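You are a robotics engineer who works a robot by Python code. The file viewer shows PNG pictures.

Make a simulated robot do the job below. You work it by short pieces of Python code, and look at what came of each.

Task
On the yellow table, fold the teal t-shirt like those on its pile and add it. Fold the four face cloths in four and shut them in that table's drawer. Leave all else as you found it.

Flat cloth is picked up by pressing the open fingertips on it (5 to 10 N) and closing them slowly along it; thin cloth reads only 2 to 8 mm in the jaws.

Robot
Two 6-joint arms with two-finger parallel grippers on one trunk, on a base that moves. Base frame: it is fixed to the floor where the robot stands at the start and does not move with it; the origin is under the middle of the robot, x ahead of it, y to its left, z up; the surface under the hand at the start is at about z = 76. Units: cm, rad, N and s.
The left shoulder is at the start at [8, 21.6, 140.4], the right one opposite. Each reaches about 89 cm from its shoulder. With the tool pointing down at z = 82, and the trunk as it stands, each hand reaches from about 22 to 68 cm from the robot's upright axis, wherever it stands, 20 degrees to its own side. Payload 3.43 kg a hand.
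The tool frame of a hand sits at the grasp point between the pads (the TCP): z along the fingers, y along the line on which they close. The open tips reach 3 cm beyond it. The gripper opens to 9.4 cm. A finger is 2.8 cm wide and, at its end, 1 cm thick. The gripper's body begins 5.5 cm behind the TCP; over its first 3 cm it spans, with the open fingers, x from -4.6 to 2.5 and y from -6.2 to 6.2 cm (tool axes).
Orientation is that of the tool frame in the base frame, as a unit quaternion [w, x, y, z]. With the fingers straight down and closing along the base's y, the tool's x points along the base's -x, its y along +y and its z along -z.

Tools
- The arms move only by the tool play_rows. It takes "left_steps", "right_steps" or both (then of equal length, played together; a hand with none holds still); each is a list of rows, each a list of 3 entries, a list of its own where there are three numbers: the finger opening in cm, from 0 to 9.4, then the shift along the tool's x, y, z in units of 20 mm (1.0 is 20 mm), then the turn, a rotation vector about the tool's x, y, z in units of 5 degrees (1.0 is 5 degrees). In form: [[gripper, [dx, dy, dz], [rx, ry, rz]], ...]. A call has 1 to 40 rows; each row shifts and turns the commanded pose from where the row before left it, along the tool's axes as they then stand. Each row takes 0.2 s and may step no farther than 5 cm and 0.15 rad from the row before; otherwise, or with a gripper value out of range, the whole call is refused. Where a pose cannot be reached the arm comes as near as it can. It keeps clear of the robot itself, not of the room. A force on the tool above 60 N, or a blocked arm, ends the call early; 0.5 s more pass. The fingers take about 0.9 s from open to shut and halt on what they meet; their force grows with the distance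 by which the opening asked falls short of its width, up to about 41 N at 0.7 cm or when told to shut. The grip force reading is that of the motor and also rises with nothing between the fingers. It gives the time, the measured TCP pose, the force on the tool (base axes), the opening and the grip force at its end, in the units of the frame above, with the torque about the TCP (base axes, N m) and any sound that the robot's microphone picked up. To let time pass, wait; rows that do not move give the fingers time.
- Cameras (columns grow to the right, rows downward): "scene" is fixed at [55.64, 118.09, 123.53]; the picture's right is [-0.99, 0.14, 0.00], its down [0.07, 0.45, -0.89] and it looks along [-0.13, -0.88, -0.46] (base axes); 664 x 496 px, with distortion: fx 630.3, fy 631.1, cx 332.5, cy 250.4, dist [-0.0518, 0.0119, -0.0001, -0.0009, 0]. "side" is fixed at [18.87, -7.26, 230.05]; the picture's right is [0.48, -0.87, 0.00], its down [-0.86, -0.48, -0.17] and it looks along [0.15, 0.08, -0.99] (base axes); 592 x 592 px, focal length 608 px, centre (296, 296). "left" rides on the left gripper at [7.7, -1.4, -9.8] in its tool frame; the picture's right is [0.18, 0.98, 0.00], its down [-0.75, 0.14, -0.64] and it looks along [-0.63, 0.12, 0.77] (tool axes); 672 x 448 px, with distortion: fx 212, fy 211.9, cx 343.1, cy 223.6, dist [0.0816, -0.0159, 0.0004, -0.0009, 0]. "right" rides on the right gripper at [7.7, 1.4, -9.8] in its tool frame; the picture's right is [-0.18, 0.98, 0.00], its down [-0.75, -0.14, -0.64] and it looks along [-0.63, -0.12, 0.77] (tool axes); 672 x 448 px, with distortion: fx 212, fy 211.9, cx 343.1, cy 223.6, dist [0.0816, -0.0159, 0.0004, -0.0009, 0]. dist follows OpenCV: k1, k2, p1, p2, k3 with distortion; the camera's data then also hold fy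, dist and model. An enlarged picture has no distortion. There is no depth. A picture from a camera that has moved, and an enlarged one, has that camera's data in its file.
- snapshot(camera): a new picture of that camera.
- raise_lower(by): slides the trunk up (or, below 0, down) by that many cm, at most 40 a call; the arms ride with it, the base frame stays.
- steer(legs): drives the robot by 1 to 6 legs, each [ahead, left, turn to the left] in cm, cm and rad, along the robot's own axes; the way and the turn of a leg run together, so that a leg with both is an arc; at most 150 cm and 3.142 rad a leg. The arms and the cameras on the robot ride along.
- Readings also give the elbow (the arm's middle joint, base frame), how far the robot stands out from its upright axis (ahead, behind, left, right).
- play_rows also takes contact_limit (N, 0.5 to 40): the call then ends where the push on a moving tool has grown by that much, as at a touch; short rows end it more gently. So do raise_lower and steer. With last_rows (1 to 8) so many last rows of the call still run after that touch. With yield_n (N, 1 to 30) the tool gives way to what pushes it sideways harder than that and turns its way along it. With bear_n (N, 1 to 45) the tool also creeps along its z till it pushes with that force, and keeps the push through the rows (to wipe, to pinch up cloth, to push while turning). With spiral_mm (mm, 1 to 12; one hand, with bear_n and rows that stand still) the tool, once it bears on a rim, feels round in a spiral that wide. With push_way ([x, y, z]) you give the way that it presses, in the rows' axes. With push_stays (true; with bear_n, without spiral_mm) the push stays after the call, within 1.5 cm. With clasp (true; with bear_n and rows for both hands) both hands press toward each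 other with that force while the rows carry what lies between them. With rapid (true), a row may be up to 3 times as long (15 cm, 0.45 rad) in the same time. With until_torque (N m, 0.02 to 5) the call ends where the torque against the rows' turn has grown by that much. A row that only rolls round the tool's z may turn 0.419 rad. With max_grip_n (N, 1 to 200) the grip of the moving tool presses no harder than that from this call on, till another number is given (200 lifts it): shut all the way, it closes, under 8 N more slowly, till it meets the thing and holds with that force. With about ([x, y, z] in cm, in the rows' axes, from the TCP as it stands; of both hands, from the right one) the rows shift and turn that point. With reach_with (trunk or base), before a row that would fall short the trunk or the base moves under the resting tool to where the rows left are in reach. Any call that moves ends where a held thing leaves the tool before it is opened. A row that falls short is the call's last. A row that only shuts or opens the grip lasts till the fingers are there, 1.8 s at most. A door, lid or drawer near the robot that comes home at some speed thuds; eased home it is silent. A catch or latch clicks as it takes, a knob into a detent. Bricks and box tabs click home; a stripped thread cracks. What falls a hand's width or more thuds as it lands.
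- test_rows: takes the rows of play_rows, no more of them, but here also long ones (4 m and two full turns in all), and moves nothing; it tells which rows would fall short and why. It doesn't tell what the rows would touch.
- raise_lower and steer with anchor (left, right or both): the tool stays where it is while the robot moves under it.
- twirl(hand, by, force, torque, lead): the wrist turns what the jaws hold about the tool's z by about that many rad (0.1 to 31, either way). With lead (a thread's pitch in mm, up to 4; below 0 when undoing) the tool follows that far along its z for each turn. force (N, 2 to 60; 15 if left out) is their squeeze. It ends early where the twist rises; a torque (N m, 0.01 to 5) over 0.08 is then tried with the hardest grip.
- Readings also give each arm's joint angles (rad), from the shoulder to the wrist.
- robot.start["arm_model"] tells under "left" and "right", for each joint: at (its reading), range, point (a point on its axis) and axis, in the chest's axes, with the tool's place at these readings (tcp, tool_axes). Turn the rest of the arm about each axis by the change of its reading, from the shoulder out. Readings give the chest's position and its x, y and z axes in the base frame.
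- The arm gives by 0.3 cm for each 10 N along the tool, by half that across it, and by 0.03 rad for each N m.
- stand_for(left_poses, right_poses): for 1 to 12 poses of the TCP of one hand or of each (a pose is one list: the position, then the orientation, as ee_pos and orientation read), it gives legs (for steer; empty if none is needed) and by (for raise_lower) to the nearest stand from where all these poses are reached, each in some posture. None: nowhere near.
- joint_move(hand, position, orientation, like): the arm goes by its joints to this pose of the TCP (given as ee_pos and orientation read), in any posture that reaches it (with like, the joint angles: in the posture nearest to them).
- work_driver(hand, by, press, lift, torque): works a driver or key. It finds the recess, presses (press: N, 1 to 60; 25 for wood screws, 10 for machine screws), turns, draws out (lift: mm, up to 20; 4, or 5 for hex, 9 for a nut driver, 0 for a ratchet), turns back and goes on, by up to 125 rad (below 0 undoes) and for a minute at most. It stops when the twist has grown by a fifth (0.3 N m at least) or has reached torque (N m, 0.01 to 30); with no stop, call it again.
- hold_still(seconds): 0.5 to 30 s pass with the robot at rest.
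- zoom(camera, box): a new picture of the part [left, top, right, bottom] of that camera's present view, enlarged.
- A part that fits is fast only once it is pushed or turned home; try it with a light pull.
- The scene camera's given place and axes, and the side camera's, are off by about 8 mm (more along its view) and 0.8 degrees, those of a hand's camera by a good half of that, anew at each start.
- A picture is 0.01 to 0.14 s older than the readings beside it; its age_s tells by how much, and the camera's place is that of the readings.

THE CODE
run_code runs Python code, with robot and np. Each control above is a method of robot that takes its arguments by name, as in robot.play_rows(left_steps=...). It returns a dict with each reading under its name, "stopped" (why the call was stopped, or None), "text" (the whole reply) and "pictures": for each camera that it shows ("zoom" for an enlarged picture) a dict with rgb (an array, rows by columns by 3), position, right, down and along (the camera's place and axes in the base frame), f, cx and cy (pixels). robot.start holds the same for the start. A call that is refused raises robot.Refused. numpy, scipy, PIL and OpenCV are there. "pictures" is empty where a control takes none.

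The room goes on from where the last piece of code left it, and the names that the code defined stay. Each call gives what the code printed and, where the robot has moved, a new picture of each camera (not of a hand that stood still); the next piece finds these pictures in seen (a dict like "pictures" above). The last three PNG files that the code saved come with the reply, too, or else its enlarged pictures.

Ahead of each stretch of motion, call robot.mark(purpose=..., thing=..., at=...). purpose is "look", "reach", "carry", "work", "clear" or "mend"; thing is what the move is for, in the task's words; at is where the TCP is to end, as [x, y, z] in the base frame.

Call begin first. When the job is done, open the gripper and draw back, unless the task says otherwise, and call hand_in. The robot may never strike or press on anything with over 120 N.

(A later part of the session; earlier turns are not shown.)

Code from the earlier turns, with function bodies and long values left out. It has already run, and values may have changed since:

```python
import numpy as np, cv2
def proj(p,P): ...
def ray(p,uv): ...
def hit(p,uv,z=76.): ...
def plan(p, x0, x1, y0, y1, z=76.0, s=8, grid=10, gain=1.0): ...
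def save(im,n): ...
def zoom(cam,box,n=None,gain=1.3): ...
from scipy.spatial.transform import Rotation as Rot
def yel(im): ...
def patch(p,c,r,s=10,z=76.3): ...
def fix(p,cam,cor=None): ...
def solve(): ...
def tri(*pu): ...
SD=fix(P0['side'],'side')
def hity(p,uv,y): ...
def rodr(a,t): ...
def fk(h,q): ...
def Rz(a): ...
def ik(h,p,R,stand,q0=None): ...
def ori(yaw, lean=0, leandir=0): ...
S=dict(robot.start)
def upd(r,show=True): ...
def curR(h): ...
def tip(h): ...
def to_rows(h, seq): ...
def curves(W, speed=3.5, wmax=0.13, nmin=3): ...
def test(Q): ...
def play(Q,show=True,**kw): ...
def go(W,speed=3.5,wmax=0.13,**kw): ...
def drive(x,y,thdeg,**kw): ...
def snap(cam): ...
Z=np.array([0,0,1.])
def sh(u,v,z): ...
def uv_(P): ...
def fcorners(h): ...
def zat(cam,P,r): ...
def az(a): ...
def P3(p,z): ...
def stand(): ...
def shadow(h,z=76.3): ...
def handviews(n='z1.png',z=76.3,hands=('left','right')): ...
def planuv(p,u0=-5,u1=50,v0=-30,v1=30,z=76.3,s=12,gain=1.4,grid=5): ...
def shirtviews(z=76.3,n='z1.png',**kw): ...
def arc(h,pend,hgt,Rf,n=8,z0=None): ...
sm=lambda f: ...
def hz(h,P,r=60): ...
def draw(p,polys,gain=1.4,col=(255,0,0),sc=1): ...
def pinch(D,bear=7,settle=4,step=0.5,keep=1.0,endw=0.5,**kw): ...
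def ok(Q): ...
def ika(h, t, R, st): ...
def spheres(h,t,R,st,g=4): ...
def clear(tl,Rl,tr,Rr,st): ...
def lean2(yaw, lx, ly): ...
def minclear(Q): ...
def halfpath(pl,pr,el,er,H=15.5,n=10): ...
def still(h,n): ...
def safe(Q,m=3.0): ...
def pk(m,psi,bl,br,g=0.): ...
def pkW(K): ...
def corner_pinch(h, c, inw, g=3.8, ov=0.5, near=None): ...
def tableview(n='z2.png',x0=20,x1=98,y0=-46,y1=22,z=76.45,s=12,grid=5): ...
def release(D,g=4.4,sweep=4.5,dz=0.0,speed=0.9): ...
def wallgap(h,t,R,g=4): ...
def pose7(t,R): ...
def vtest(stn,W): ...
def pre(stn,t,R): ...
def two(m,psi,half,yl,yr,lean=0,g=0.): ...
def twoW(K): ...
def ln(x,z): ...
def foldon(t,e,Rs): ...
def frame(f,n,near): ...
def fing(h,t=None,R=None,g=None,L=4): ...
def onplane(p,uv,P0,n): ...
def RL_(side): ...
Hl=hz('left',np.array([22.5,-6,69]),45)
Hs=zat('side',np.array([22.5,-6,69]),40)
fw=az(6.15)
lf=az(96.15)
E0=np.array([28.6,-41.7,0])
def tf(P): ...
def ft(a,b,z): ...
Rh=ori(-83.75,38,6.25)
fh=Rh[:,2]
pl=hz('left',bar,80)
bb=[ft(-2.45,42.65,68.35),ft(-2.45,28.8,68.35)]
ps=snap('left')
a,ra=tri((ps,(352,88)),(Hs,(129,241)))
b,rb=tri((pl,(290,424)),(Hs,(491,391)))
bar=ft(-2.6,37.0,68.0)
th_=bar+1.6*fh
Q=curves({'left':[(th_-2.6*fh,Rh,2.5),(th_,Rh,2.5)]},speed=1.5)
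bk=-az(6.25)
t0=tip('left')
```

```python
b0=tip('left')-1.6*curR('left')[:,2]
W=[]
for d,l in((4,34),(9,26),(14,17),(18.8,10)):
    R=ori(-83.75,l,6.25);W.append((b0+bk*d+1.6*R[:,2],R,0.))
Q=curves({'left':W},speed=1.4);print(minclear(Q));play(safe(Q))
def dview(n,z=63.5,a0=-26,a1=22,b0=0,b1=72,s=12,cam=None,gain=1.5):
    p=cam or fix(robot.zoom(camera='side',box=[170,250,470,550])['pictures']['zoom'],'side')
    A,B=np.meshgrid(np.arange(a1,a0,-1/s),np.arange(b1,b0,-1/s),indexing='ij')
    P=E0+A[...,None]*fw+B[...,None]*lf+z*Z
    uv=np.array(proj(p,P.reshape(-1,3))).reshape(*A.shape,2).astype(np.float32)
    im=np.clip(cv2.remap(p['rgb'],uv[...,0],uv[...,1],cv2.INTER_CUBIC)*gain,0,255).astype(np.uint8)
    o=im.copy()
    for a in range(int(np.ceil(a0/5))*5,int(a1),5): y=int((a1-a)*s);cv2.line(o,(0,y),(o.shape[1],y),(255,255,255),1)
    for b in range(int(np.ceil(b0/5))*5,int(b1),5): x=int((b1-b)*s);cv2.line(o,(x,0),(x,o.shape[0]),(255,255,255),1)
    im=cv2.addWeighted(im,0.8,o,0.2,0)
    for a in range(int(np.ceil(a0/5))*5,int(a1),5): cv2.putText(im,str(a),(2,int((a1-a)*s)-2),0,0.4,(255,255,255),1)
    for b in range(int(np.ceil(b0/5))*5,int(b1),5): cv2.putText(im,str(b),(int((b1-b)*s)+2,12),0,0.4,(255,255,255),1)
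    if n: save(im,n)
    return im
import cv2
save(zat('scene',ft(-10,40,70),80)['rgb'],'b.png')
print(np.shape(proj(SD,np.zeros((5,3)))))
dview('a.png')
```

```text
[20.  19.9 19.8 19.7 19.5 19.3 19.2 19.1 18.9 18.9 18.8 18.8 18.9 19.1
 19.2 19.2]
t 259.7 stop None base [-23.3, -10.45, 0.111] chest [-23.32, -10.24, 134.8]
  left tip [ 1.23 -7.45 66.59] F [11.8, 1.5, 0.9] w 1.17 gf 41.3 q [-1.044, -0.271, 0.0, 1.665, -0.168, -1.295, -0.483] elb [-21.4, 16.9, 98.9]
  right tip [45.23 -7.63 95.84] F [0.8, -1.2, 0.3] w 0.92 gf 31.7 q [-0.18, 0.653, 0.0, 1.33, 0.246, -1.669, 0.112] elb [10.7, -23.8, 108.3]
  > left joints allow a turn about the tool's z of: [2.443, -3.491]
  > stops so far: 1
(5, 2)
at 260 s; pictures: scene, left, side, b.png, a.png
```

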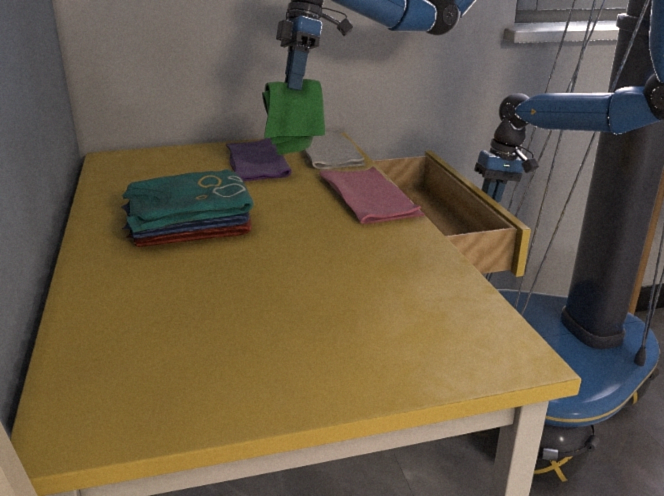

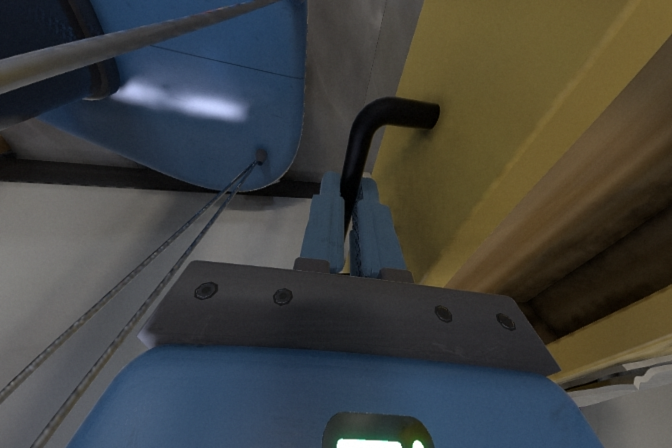

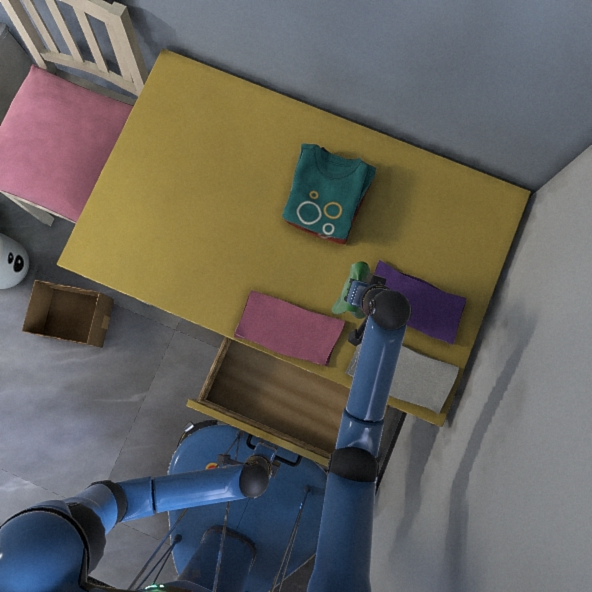

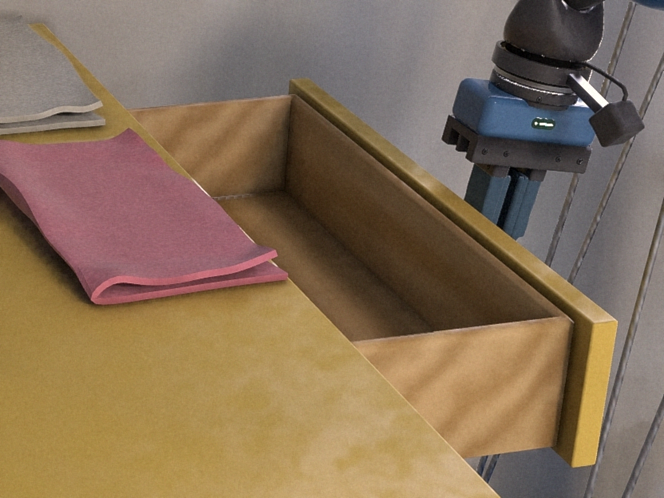

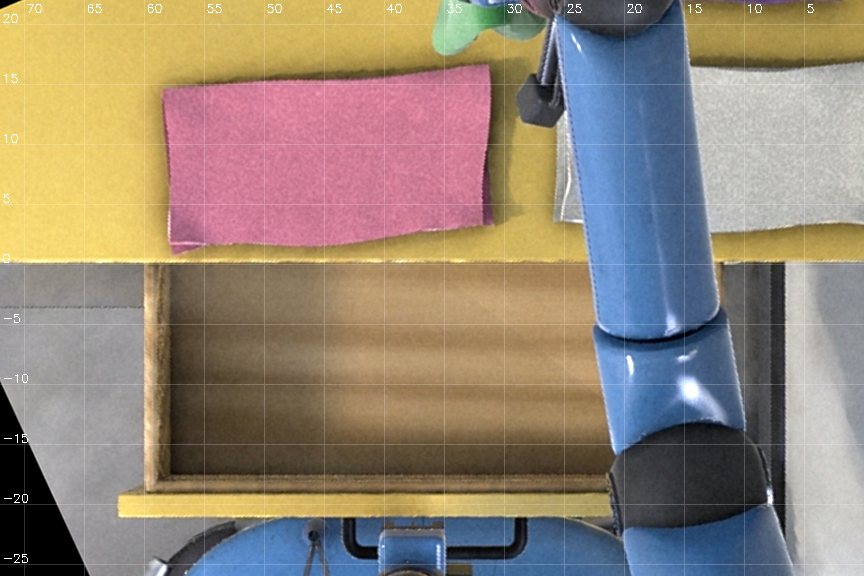

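```python
pc=zat('scene',ft(-10,40,70),80)
print('floor corner',tf(onplane(pc,(286,191),ft(0,13.6,0),lf)),'rim',tf(onplane(pc,(291,96),ft(0,13.6,0),lf)))
print('left rim',tf(onplane(pc,(570,318),ft(0,59,0),lf)),'left bottom',tf(onplane(pc,(556,444),ft(0,59,0),lf)),'front top',tf(onplane(pc,(616,321),ft(0,61,0),lf)))
def RS(side,lean=0,yaw=6.2): return Rot.from_rotvec(az(yaw)*np.radians(side)).as_matrix()@ori(yaw,lean,yaw)
for b in(34,44,52):
    for sd_ in(15,-15):
        print(b,sd_,robot.test_rows(right_steps=to_rows('right',[(ft(-8.5,b,91),RS(sd_,12),0),(ft(-8.5,b,74),RS(sd_,8),0),(ft(-8.5,b,66),RS(sd_,8),0)]),left_steps=to_rows('left',[(ft(-24,37,76),curR('left'),3),(ft(-10,66,86),ori(0),3),(ft(8,68,86),ori(0),3)]))['text'][:230])
```

```text
floor corner [-17.68  13.6   63.9 ] rim [-17.53  13.6   72.33]
left rim [-17.77  59.    72.58] left bottom [-18.09  59.    63.53] front top [-19.73  61.    73.05]
34 15 left hand would fall short: row 2, 3 (row 2: joint 5 at its end (1 is at the shoulder); short by 2.3 cm and 0.105 rad; another posture of the arm reaches the last pose; with reach_with the robot looks for a place from which the ro
34 -15 left hand would fall short: row 2, 3 (row 2: joint 5 at its end (1 is at the shoulder); short by 2.3 cm and 0.105 rad; another posture of the arm reaches the last pose; with reach_with the robot looks for a place from which the ro
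44 15 left hand would fall short: row 2, 3 (row 2: the arm would meet the other arm; short by 29.1 cm and 1.257 rad; another posture of the arm reaches the last pose; with reach_with the robot looks for a place from which the rows are i
44 -15 left hand would fall short: row 2, 3 (row 2: the arm would meet the other arm; short by 24.3 cm and 1.047 rad; another posture of the arm reaches the last pose; with reach_with the robot looks for a place from which the rows are i
52 15 left hand would fall short: row 1, 2, 3 (row 1: the arm would meet the other arm; short by 1.2 cm and 0.0 rad; another posture of the arm reaches the last pose; with reach_with the robot looks for a place from which the rows are i
52 -15 left hand would fall short: row 1, 2, 3 (row 1: the arm would meet the other arm; short by 2.4 cm and 0.0 rad; another posture of the arm reaches the last pose; with reach_with the robot looks for a place from which the rows are i
at 260 s; pictures: scene, side, 523_zoom.png
```

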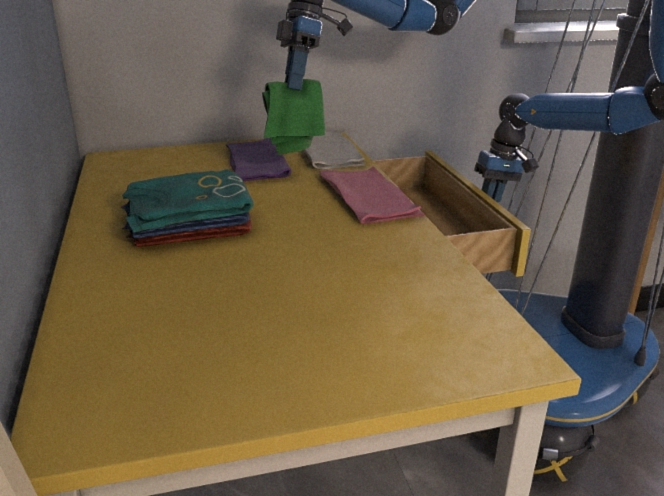

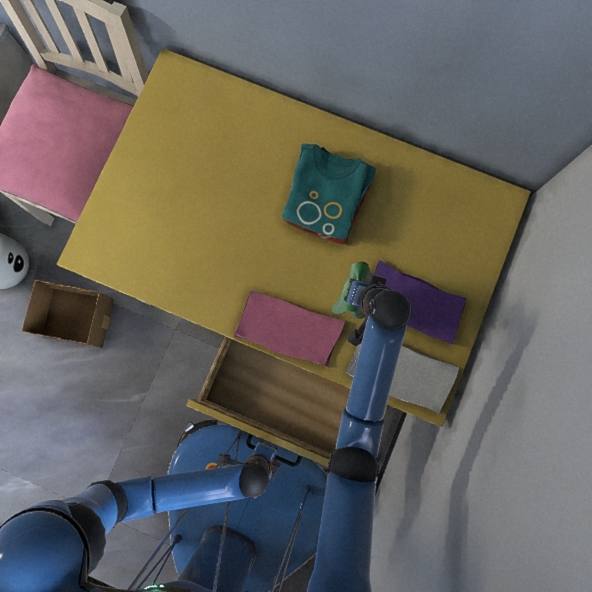

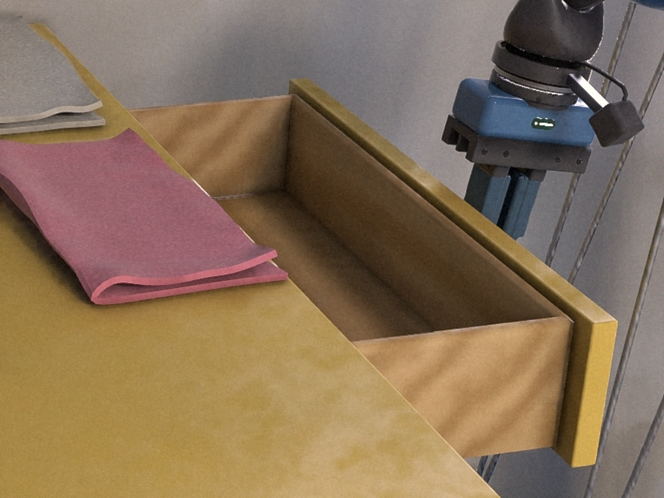

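```python
ZF=64.0
tl=tip('left');Rl=curR('left');fl=Rl[:,2]
WL=[(tl-0.6*fl,Rl,2.5),(tl-9*fl,Rl,2.6),(ft(-14,48,81),ori(-55,10,6),4.5),(ft(-1,52,84),ori(-18,5,6),7.0),(ft(7.5,50,84.5),ori(8,0,6),9.0)]
tr=tip('right');Rr=curR('right')
WR=[(tr,Rr,0.),(ft(16.5,29.5,95),RS(15,17,14),0.),(ft(6,28,93),RS(15,16,9),0.),(ft(-7.8,29,91),RS(15,14),0.),(ft(-8.4,32.5,78.2),RS(15,10),0.)]
Q=curves({'left':WL,'right':WR},speed=3.0);print(minclear(Q));safe(Q)
for a,b,c in Q['right']: print(tf(a),end=' ')
WR2=[(ft(-8.4,33,ZF+10.8),RS(15,10),0.),(ft(-8.4,29.5,ZF+9.0),RS(18,10),0.),(ft(-8.4,26,ZF+6.4),RS(20,11),0.),(ft(-8.4,23.3,ZF+2.8),RS(20,12),0.)]
Q2=curves({'left':WL+[WL[-1]]*4,'right':WR+WR2},speed=3.0);print(minclear(Q2));safe(Q2);print('fine')
```

```text
[18.8 17.2 15.1 13.7 13.2 13.9 16.  18.4 19.2 17.7 16.1 14.4 13.  13.
 13.5 14.3 14.7 13.7 13.6 13.7]
Traceback (most recent call last):
  File "code106", line 6, in <module>
    Q=curves({'left':WL,'right':WR},speed=3.0);print(minclear(Q));safe(Q)
                                                                  ~~~~^^^
  File "code45", line 5, in safe
    return ok(Q)
  File "code26", line 5, in ok
    if 'every row is in reach' not in r['text']: raise RuntimeError(r['text'])
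                                                 ^^^^^^^^^^^^^^^^^^^^^^^^^^^^^
RuntimeError: left hand would fall short: row 3, 4 (row 3: the arm would meet the robot's body; short by 1.0 cm and 0.0 rad; another posture of the arm reaches the last pose; with reach_with the robot looks for a place from which the rows are in reach)
at 260 s; pictures: scene, side
```

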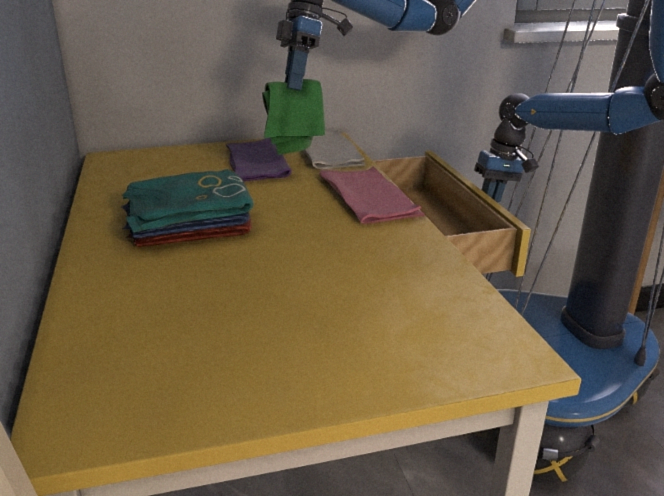

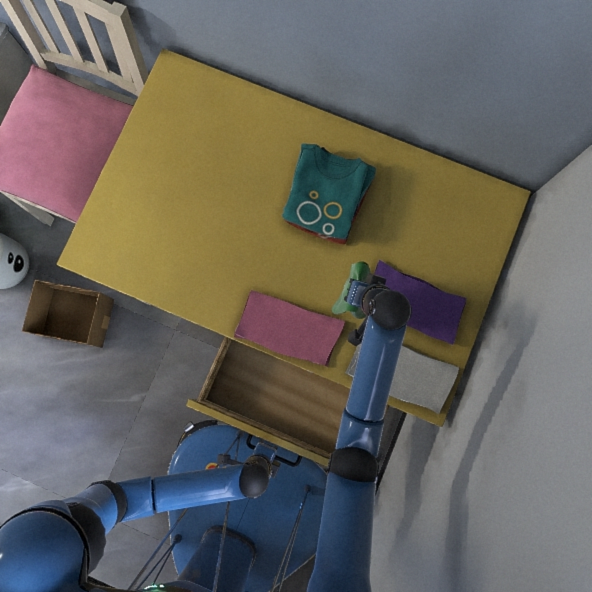

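```python
print(tf(tl))
WL=[(tl+np.array([0,0,0.7]),Rl,2.3),(tl+4.0*Z-0.5*fw+0.6*lf,ori(-83.75,7,6),2.3),(tl+9*Z-0.3*fw+3.5*lf,ori(-83.75,3,6),2.6),(ft(-14,48,80),ori(-60,6,6),4.5),(ft(-1,52,84),ori(-20,4,6),7.0),(ft(7.5,50,84.5),ori(8,0,6),9.0)]
WR=[(tr,Rr,0.),(tr-0.6*fw,Rr,0.),(ft(17.5,29.8,95.2),RS(15,17,14),0.),(ft(6,28,93),RS(15,16,9),0.),(ft(-7.8,29,91),RS(15,14),0.),(ft(-8.4,32.5,78.2),RS(15,10),0.)]
Q=curves({'left':WL,'right':WR},speed=3.0)
Q={'left':[(tl,Rl,2.3)]+[(a,b,max(c,2.3)) for a,b,c in Q['left']],'right':[(tr,Rr,0.)]+Q['right']}
print(minclear(Q));safe(Q)
for a,b,c in Q['right']: print(tf(a),end=' ')
WR2=[(ft(-8.4,33,ZF+10.8),RS(15,10),0.),(ft(-8.4,29.5,ZF+9.0),RS(18,10),0.),(ft(-8.4,26,ZF+6.4),RS(20,11),0.),(ft(-8.4,23.3,ZF+2.8),RS(20,12),0.)]
Q2=curves({'left':WL+[WL[-1]]*4,'right':WR+WR2},speed=3.0);print(minclear(Q2));safe(Q2)
robot.mark(purpose='carry',thing='green face cloth',at=(WR[-1][0]-3*WR[-1][1][:,2]).tolist())
play(Q)
t=tip('right');save(hz('right',t-5*Z,130)['rgb'],'c.png');save(zat('scene',t-4*Z,70)['rgb'],'b.png');dview('a.png',z=64)
```

```text
[-23.55  36.99  66.59]
[19.4 18.7 16.8 15.1 14.9 15.6 16.9 18.6 19.2 17.6 16.8 14.6 13.8 13.
 13.2 13.6 14.4 14.8 13.7 13.6 13.7]
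[20.19 32.1  95.84] [20.18 32.1  95.84] [19.8  32.1  95.84] [19.03 31.58 95.72] [17.9  30.11 95.32] [16.31 29.29 94.91] [13.94 28.68 94.42] [11.11 28.23 93.89] [ 8.2  28.   93.37] [ 5.53 28.02 92.93] [ 2.63 28.19 92.59] [-0.54 28.41 92.32] [-3.57 28.64 92.05] [-6.05 28.84 91.71] [-7.57 28.98 91.22] [-8.02 29.12 90.31] [-8.28 29.64 88.26] [-8.43 30.46 85.31] [-8.46 31.48 81.76] [-8.43 32.2  79.25] [-8.4 32.5 78.2] [18.7 16.8 15.1 14.9 15.7 17.1 18.8 18.9 17.3 16.2 14.3 13.4 13.  13.3
 13.8 14.5 13.8 13.5 14.3 15.8 19.1 22.2 24.7 26.  26.5]
t 266.0 stop None base [-23.3, -10.45, 0.111] chest [-23.45, -10.29, 134.8]
  left tip [30.68  8.28 84.05] F [-2.7, -0.5, 0.1] w 9.02 gf 0.1 q [-0.19, 0.398, 0.0, 1.436, -0.016, -1.854, 0.206] elb [-0.4, 10.6, 102.8]
  right tip [ 16.7  -10.25  78.17] F [0.7, -0.9, 1.2] w 0.92 gf 32.2 q [-0.384, -0.152, 0.0, 1.906, 0.175, -1.489, 0.414] elb [-14.8, -31.7, 98.4]
  > left joints allow a turn about the tool's z of: [3.142, -2.793]
  > right joints allow a turn about the tool's z of: [2.443, -3.316]
  > stops so far: 1
at 266 s; pictures: scene, right, left, side, c.png, b.png, a.png
```

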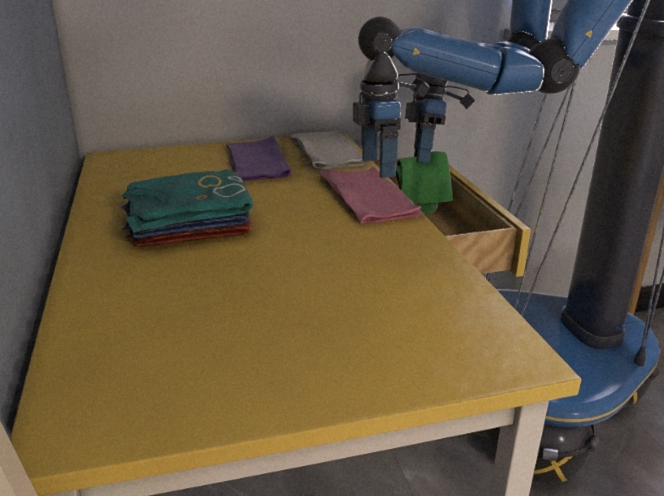

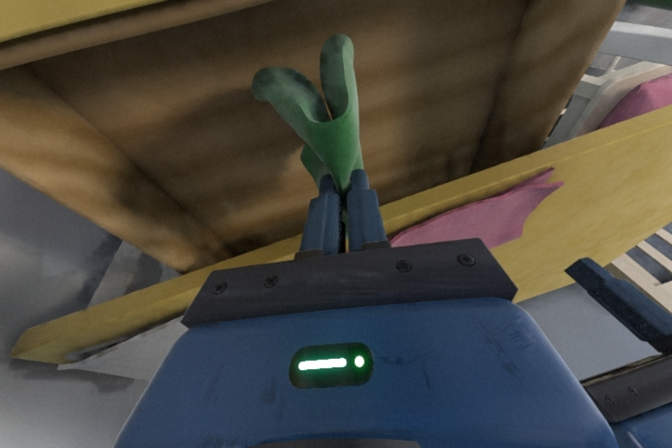

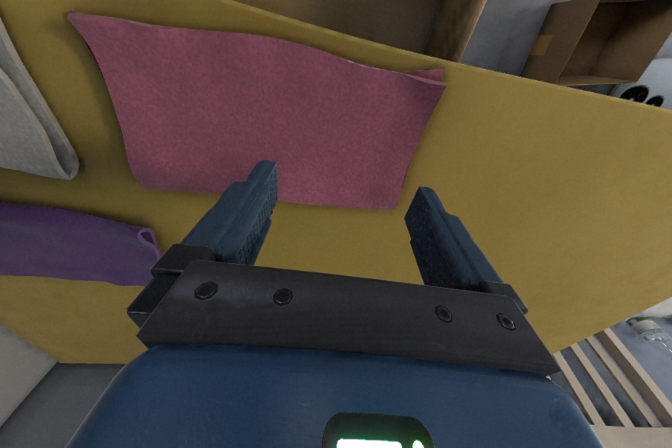

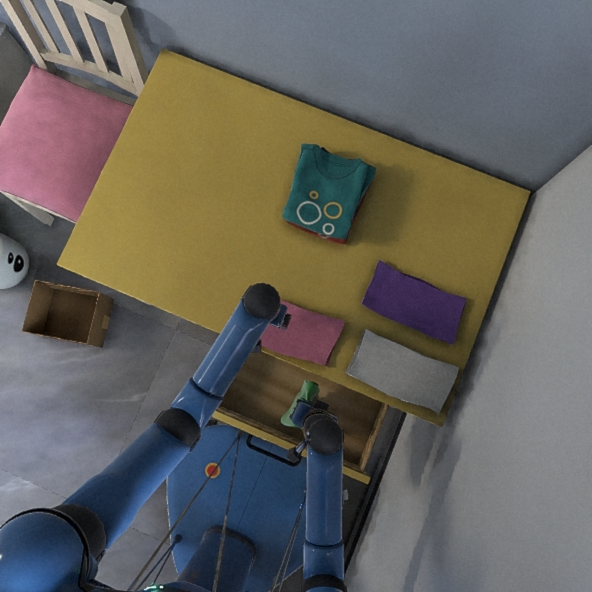

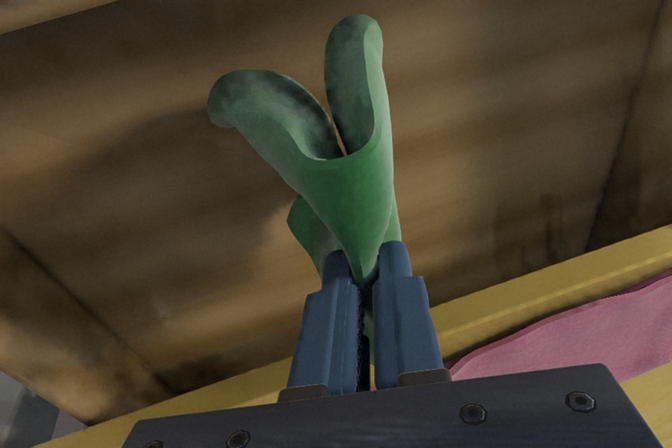

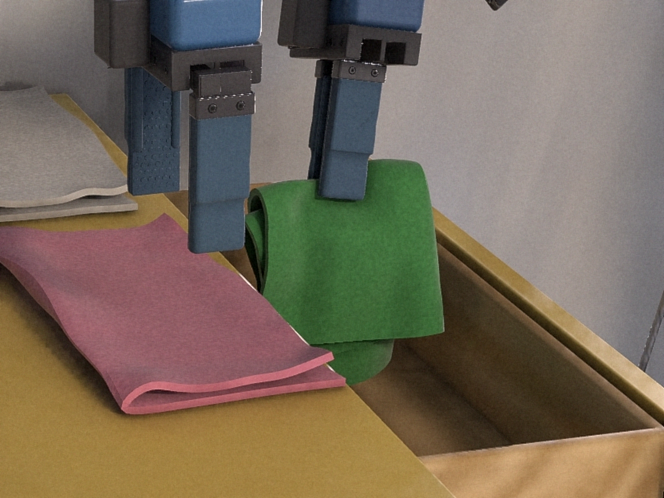

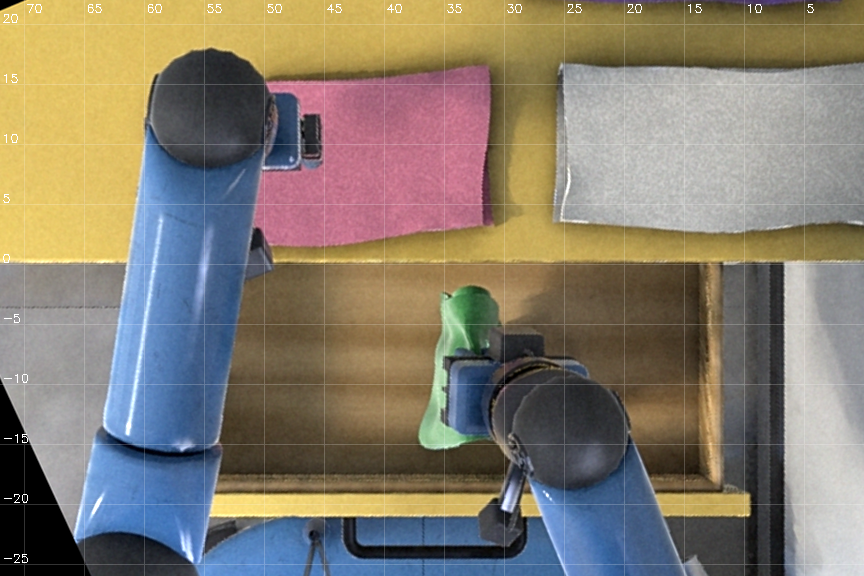

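```python
W=[(ft(-8.4,35.0,77.0),RS(18,10),0.),(ft(-8.4,34.4,75.6),RS(20,10),0.),(ft(-8.4,31.5,74.4),RS(20,10),0.),(ft(-8.4,27.5,72.6),RS(19,11),0.)]
robot.mark(purpose='carry',thing='green face cloth',at=(ft(-8.4,22.5,67)-3*RS(12,13)[:,2]).tolist())
Q=curves({'right':W},speed=1.6);print(minclear(Q));play(safe(Q))
t=tip('right');save(hz('right',t-5*Z+2*lf,130)['rgb'],'c.png');save(zat('scene',t-2*Z,60)['rgb'],'b.png');dview('a.png',z=64.5,a1=4,b0=8,b1=50,s=20)
```

```text
[12.7 12.1 12.5 13.9 15.2 16.5 17.8 19.1 19.9 20.3]
t 268.8 stop None base [-23.3, -10.45, 0.111] chest [-23.44, -10.28, 134.8]
  left tip [30.68  8.31 84.04] F [-2.7, -0.5, 0.0] w 9.02 gf 0.2 q [-0.19, 0.398, 0.0, 1.438, -0.016, -1.854, 0.204] elb [-0.5, 10.6, 102.8]
  right tip [ 17.32 -15.3   72.67] F [0.8, 0.1, 0.4] w 0.92 gf 31.5 q [-0.175, -0.206, 0.0, 1.766, 0.29, -1.316, 0.168] elb [-16.9, -31.9, 98.6]
  > right joints allow a turn about the tool's z of: [2.793, -3.142]
  > stops so far: 1
at 269 s; pictures: scene, right, side, c.png, b.png, a.png
```

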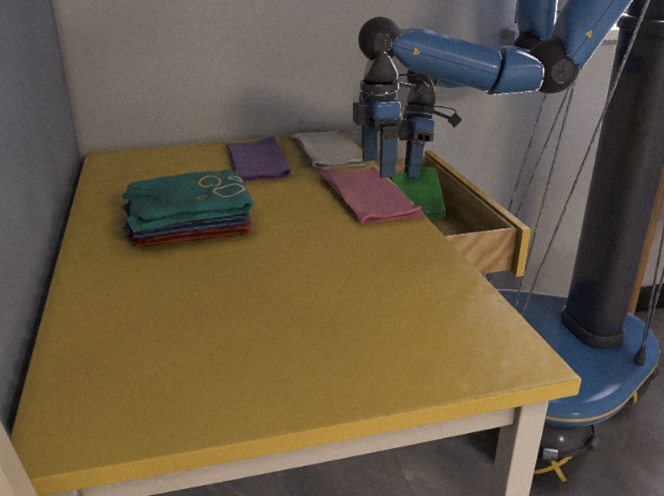

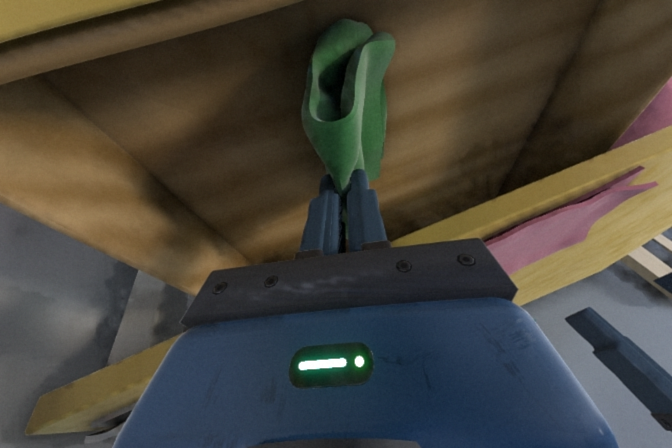

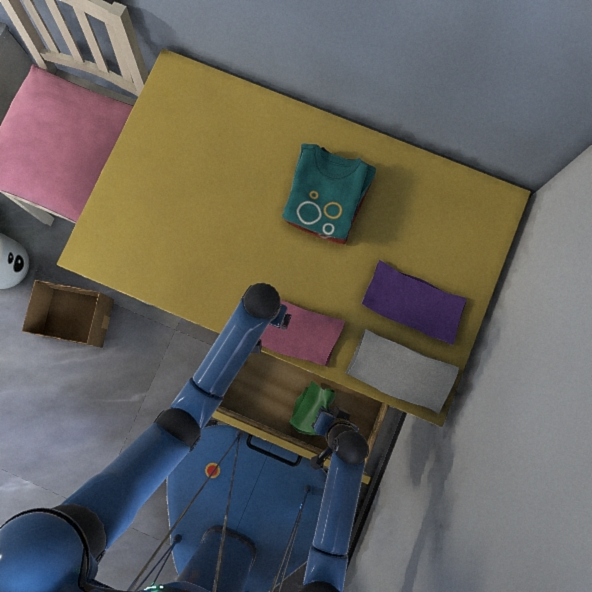

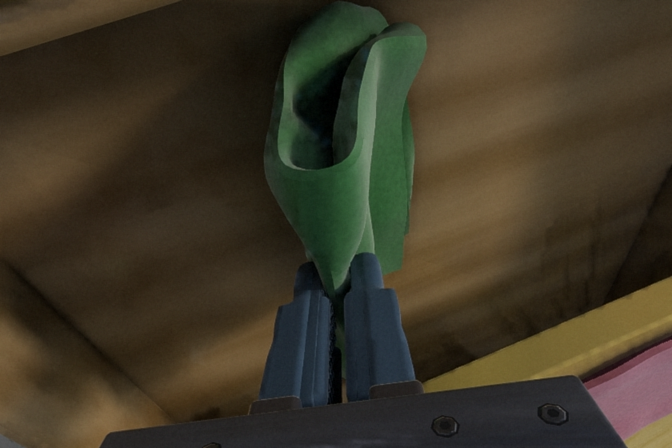

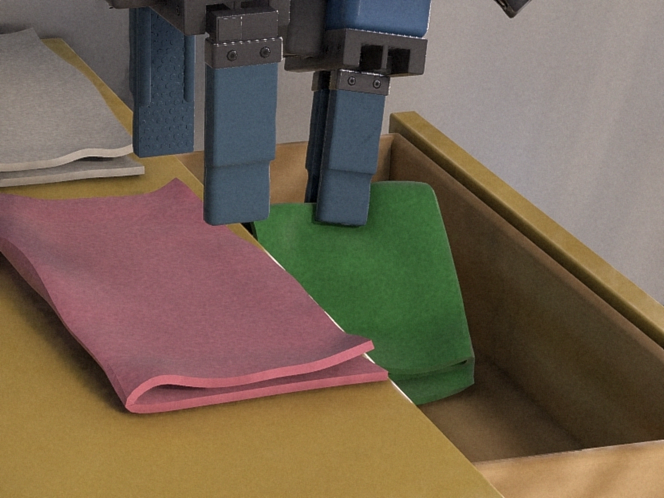

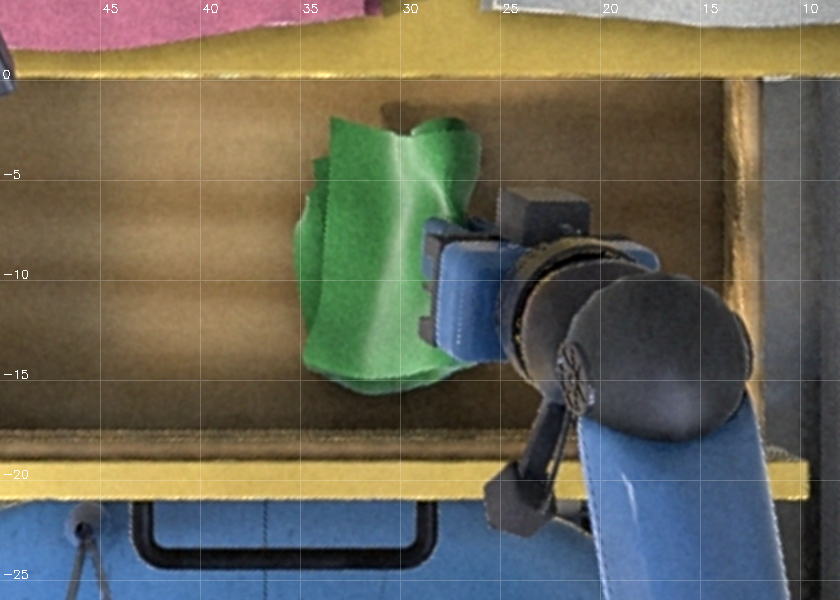

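```python
Re=RS(21,14);e=ft(-8.2,24.3,67.0)
play(safe(curves({'right':[(ft(-8.3,25.2,70.0),RS(21,13),0.),(e,Re,0.)]},speed=1.6)),show=False)
t=tip('right');save(hz('right',t-1*Z+4*lf,130)['rgb'],'b.png')
robot.mark(purpose='clear',thing='green face cloth',at=(ft(-8.2,22,78)).tolist())
Q=curves({'right':[(e-0.8*lf+1.2*Z,RS(19,13),4.2),(e-2.0*lf+4.5*Z,RS(12,10),5.0),(e-2.5*lf+12*Z,RS(4,6),6.5)]},speed=1.8)
Q={'right':[(e,Re,3.4)]+[(a,b,max(c,3.4)) for a,b,c in Q['right']]}
play(safe(Q))
t=ft(-8.5,27,65);save(hz('right',t,120)['rgb'],'c.png');dview('a.png',z=65.5,a1=4,b0=8,b1=50,s=20)
```

```text
t 273.0 stop None base [-23.3, -10.45, 0.111] chest [-23.45, -10.29, 134.8]
  left tip [30.67  8.31 84.04] F [-2.8, -0.5, 0.0] w 9.02 gf 0.0 q [-0.19, 0.398, 0.0, 1.438, -0.016, -1.854, 0.204] elb [-0.4, 10.6, 102.8]
  right tip [ 18.05 -20.93  79.1 ] F [0.7, -0.5, 0.2] w 6.47 gf 0.1 q [-0.164, -0.15, 0.0, 1.962, 0.052, -1.695, 0.18] elb [-14.9, -31.3, 98.4]
  > right joints allow a turn about the tool's z of: [2.793, -3.142]
  > stops so far: 1
at 273 s; pictures: scene, right, side, b.png, c.png, a.png
```

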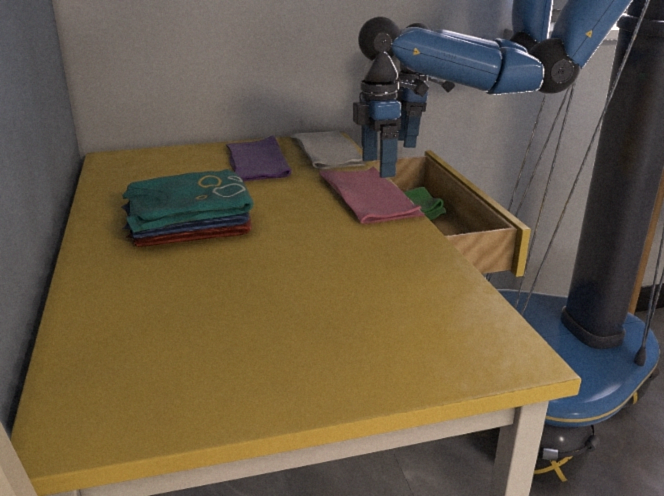

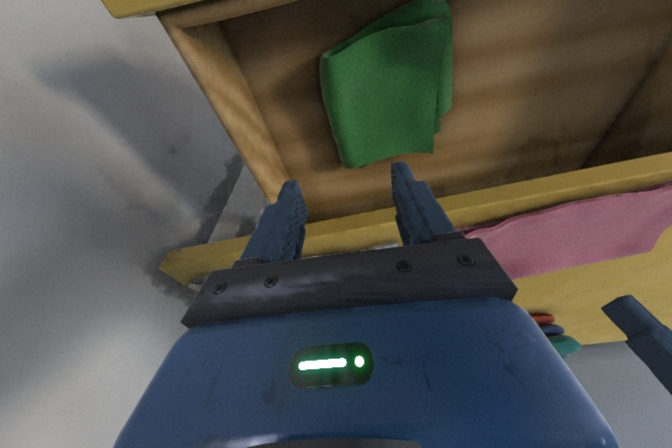

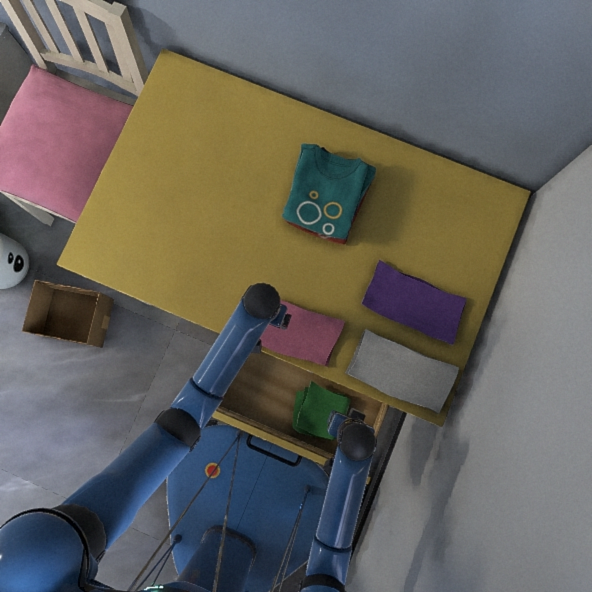

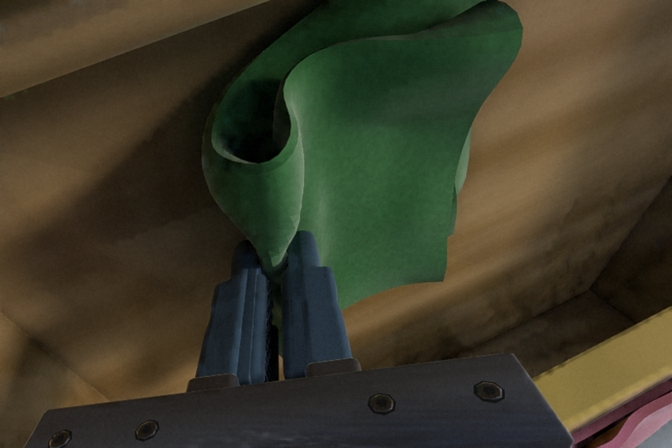

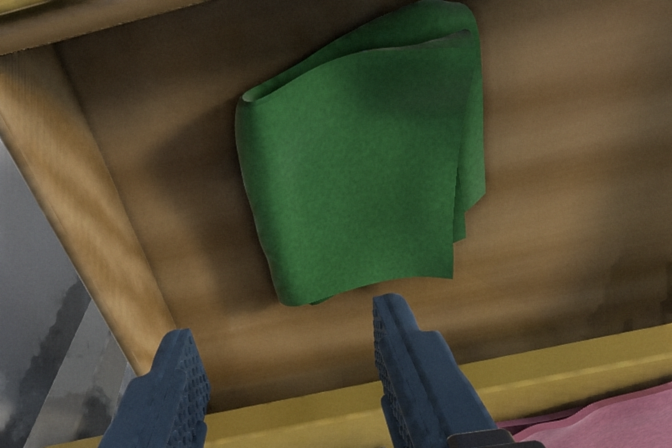

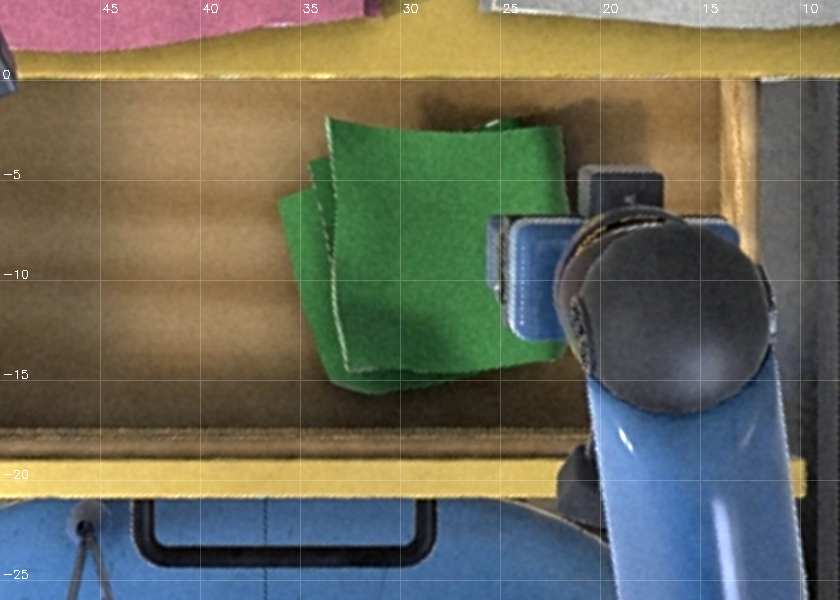

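```python
dview('a.png',z=76.8,a0=-2,a1=20,b0=26,b1=62,s=24,cam=snap('left'))
dview('b.png',z=76.8,a0=-2,a1=38,b0=-2,b1=62,s=14,cam=fix(robot.zoom(camera='side',box=[230,230,480,480])['pictures']['zoom'],'side'),gain=1.3)
```

```text
at 273 s; pictures: a.png, b.png
```

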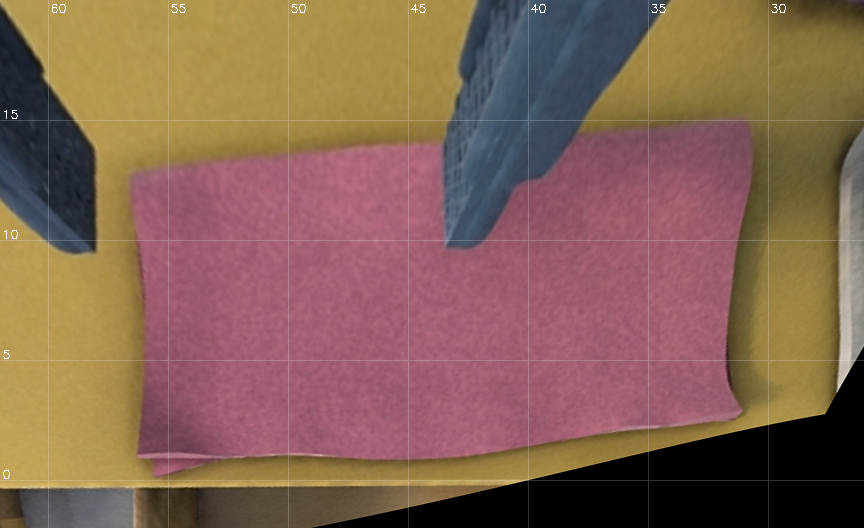

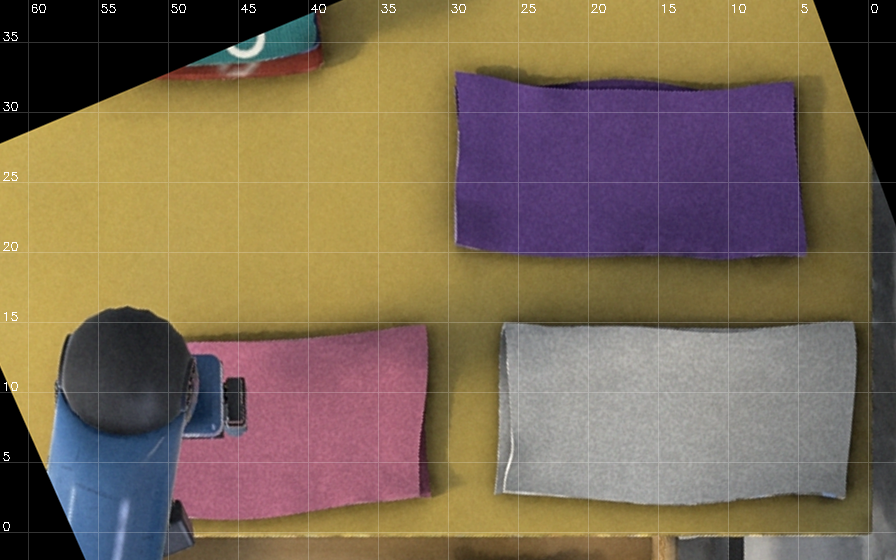

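```python
Rp=ori(9.0);t=ft(7.2,43.75,77.0)
robot.mark(purpose='reach',thing='pink face cloth',at=(t+3*Z).tolist())
Q=curves({'left':[(ft(7.25,44.6,80.0),Rp,9.0),(t,Rp,9.0)]},speed=2.4);print(minclear(Q));play(safe(Q),show=False)
pinch({'left':np.zeros(3)},bear=8,step=0.7)
save(hz('left',t,130)['rgb'],'c.png');save(zat('scene',t,60)['rgb'],'b.png');dview('a.png',z=76.8,a0=-2,a1=20,b0=26,b1=62,s=20)
```

```text
[18.9 17.  15.  13.7 13.2 13.1]
t 281.4 stop None base [-23.3, -10.45, 0.109] chest [-23.54, -10.33, 134.8]
  left tip [31.23  2.45 76.71] F [-0.5, -1.5, 8.2] w 1.23 gf 39.1 q [-0.297, 0.419, 0.0, 1.173, 0.003, -1.59, 0.346] elb [0.0, 8.6, 103.2]
  right tip [ 18.   -20.97  79.09] F [0.6, -0.4, 0.2] w 6.47 gf 0.0 q [-0.164, -0.148, 0.0, 1.96, 0.052, -1.693, 0.18] elb [-14.9, -31.3, 98.4]
  > left joints allow a turn about the tool's z of: [3.316, -2.618]
  > stops so far: 1
at 281 s; pictures: scene, left, side, c.png, b.png, a.png
```

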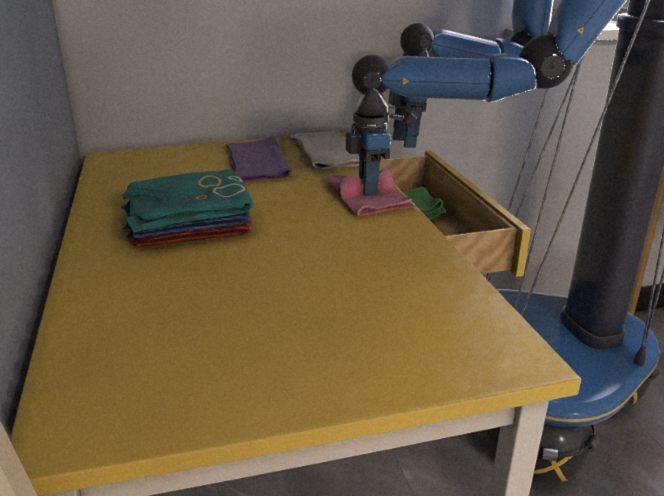

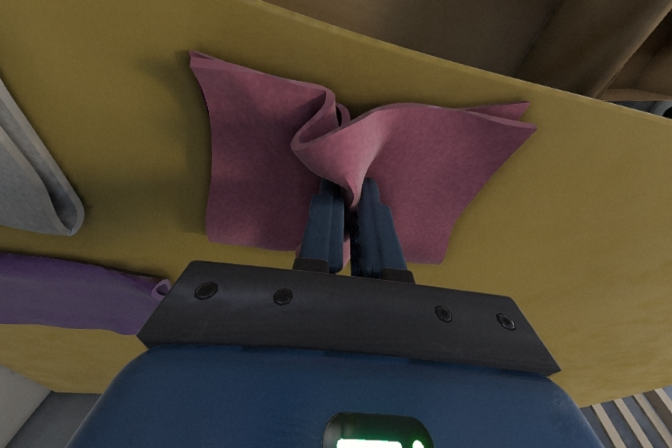

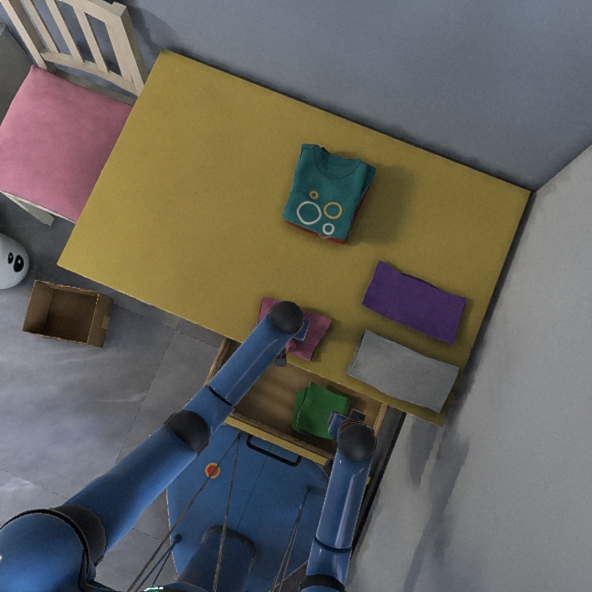

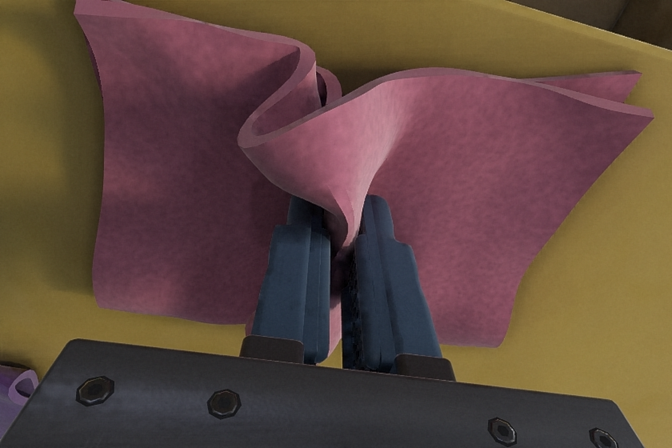

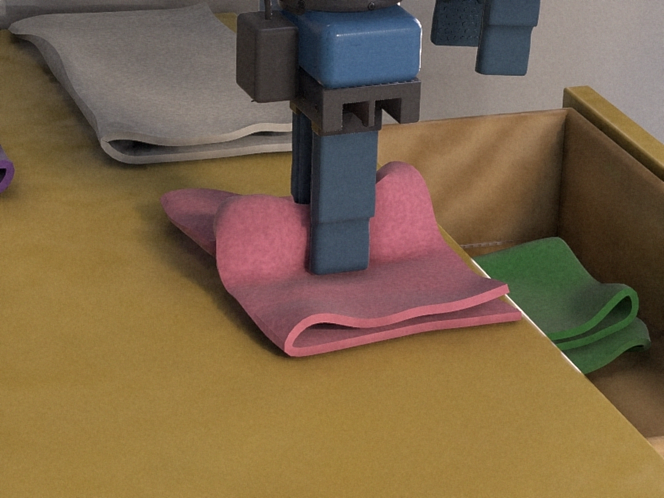

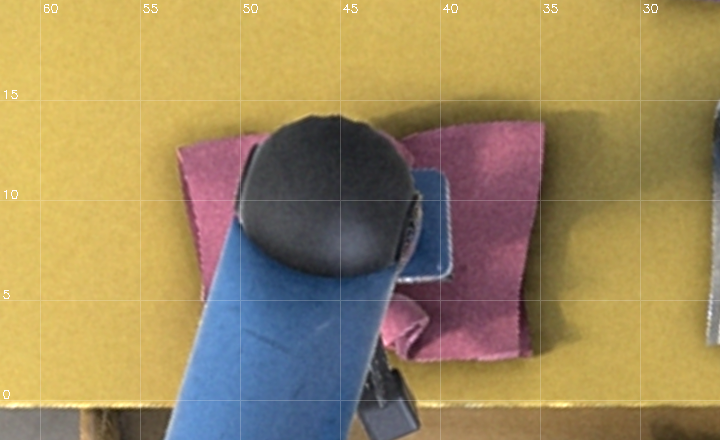

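```python
WL=[(ft(7.2,44.0,83),ori(8.5),0.),(ft(4.5,46.5,88),RS(3,3,7.5),0.),(ft(-4.5,50.5,88),RS(8,4),0.),(ft(-8.6,52.5,82),RS(12,2),0.)]
WR=[(ft(-6,20.5,82),RS(2,4),7.2),(ft(0,17,84),ori(6),8.2),(ft(6,14.3,84),ori(5.5),9.0),(ft(8.2,13.7,83),ori(5.2),9.0)]
robot.mark(purpose='carry',thing='pink face cloth',at=(WL[-1][0]+3*Z).tolist())
Q=curves({'left':WL,'right':WR},speed=2.4);print(minclear(Q),min(wallgap('right',a,b,c) for a,b,c in Q['right']));play(safe(Q))
t=tip('left');save(hz('left',t-4*Z,130)['rgb'],'c.png');save(zat('scene',t-3*Z,55)['rgb'],'b.png');dview('a.png',z=76.8,a0=-2,a1=20,b0=-4,b1=32,s=24,cam=snap('right'))
```

```text
[13.1 13.1 13.3 13.8 14.6 15.2 16.  17.4 19.4 21.7 23.6 24.9 25.4 25.2
 25.1] 9.325020672747726
Traceback (most recent call last):
  File "code112", line 4, in <module>
    Q=curves({'left':WL,'right':WR},speed=2.4);print(minclear(Q),min(wallgap('right',a,b,c) for a,b,c in Q['right']));play(safe(Q))
                                                                                                                           ~~~~^^^
  File "code45", line 5, in safe
    return ok(Q)
  File "code26", line 5, in ok
    if 'every row is in reach' not in r['text']: raise RuntimeError(r['text'])
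                                                 ^^^^^^^^^^^^^^^^^^^^^^^^^^^^^
RuntimeError: left hand would fall short: row 10 (row 10: joint 5 at its end (1 is at the shoulder); short by 1.8 cm and 0.017 rad; another posture of the arm reaches the last pose; with reach_with the robot looks for a place from which the rows are in reach)
at 281 s; pictures: scene, side
```

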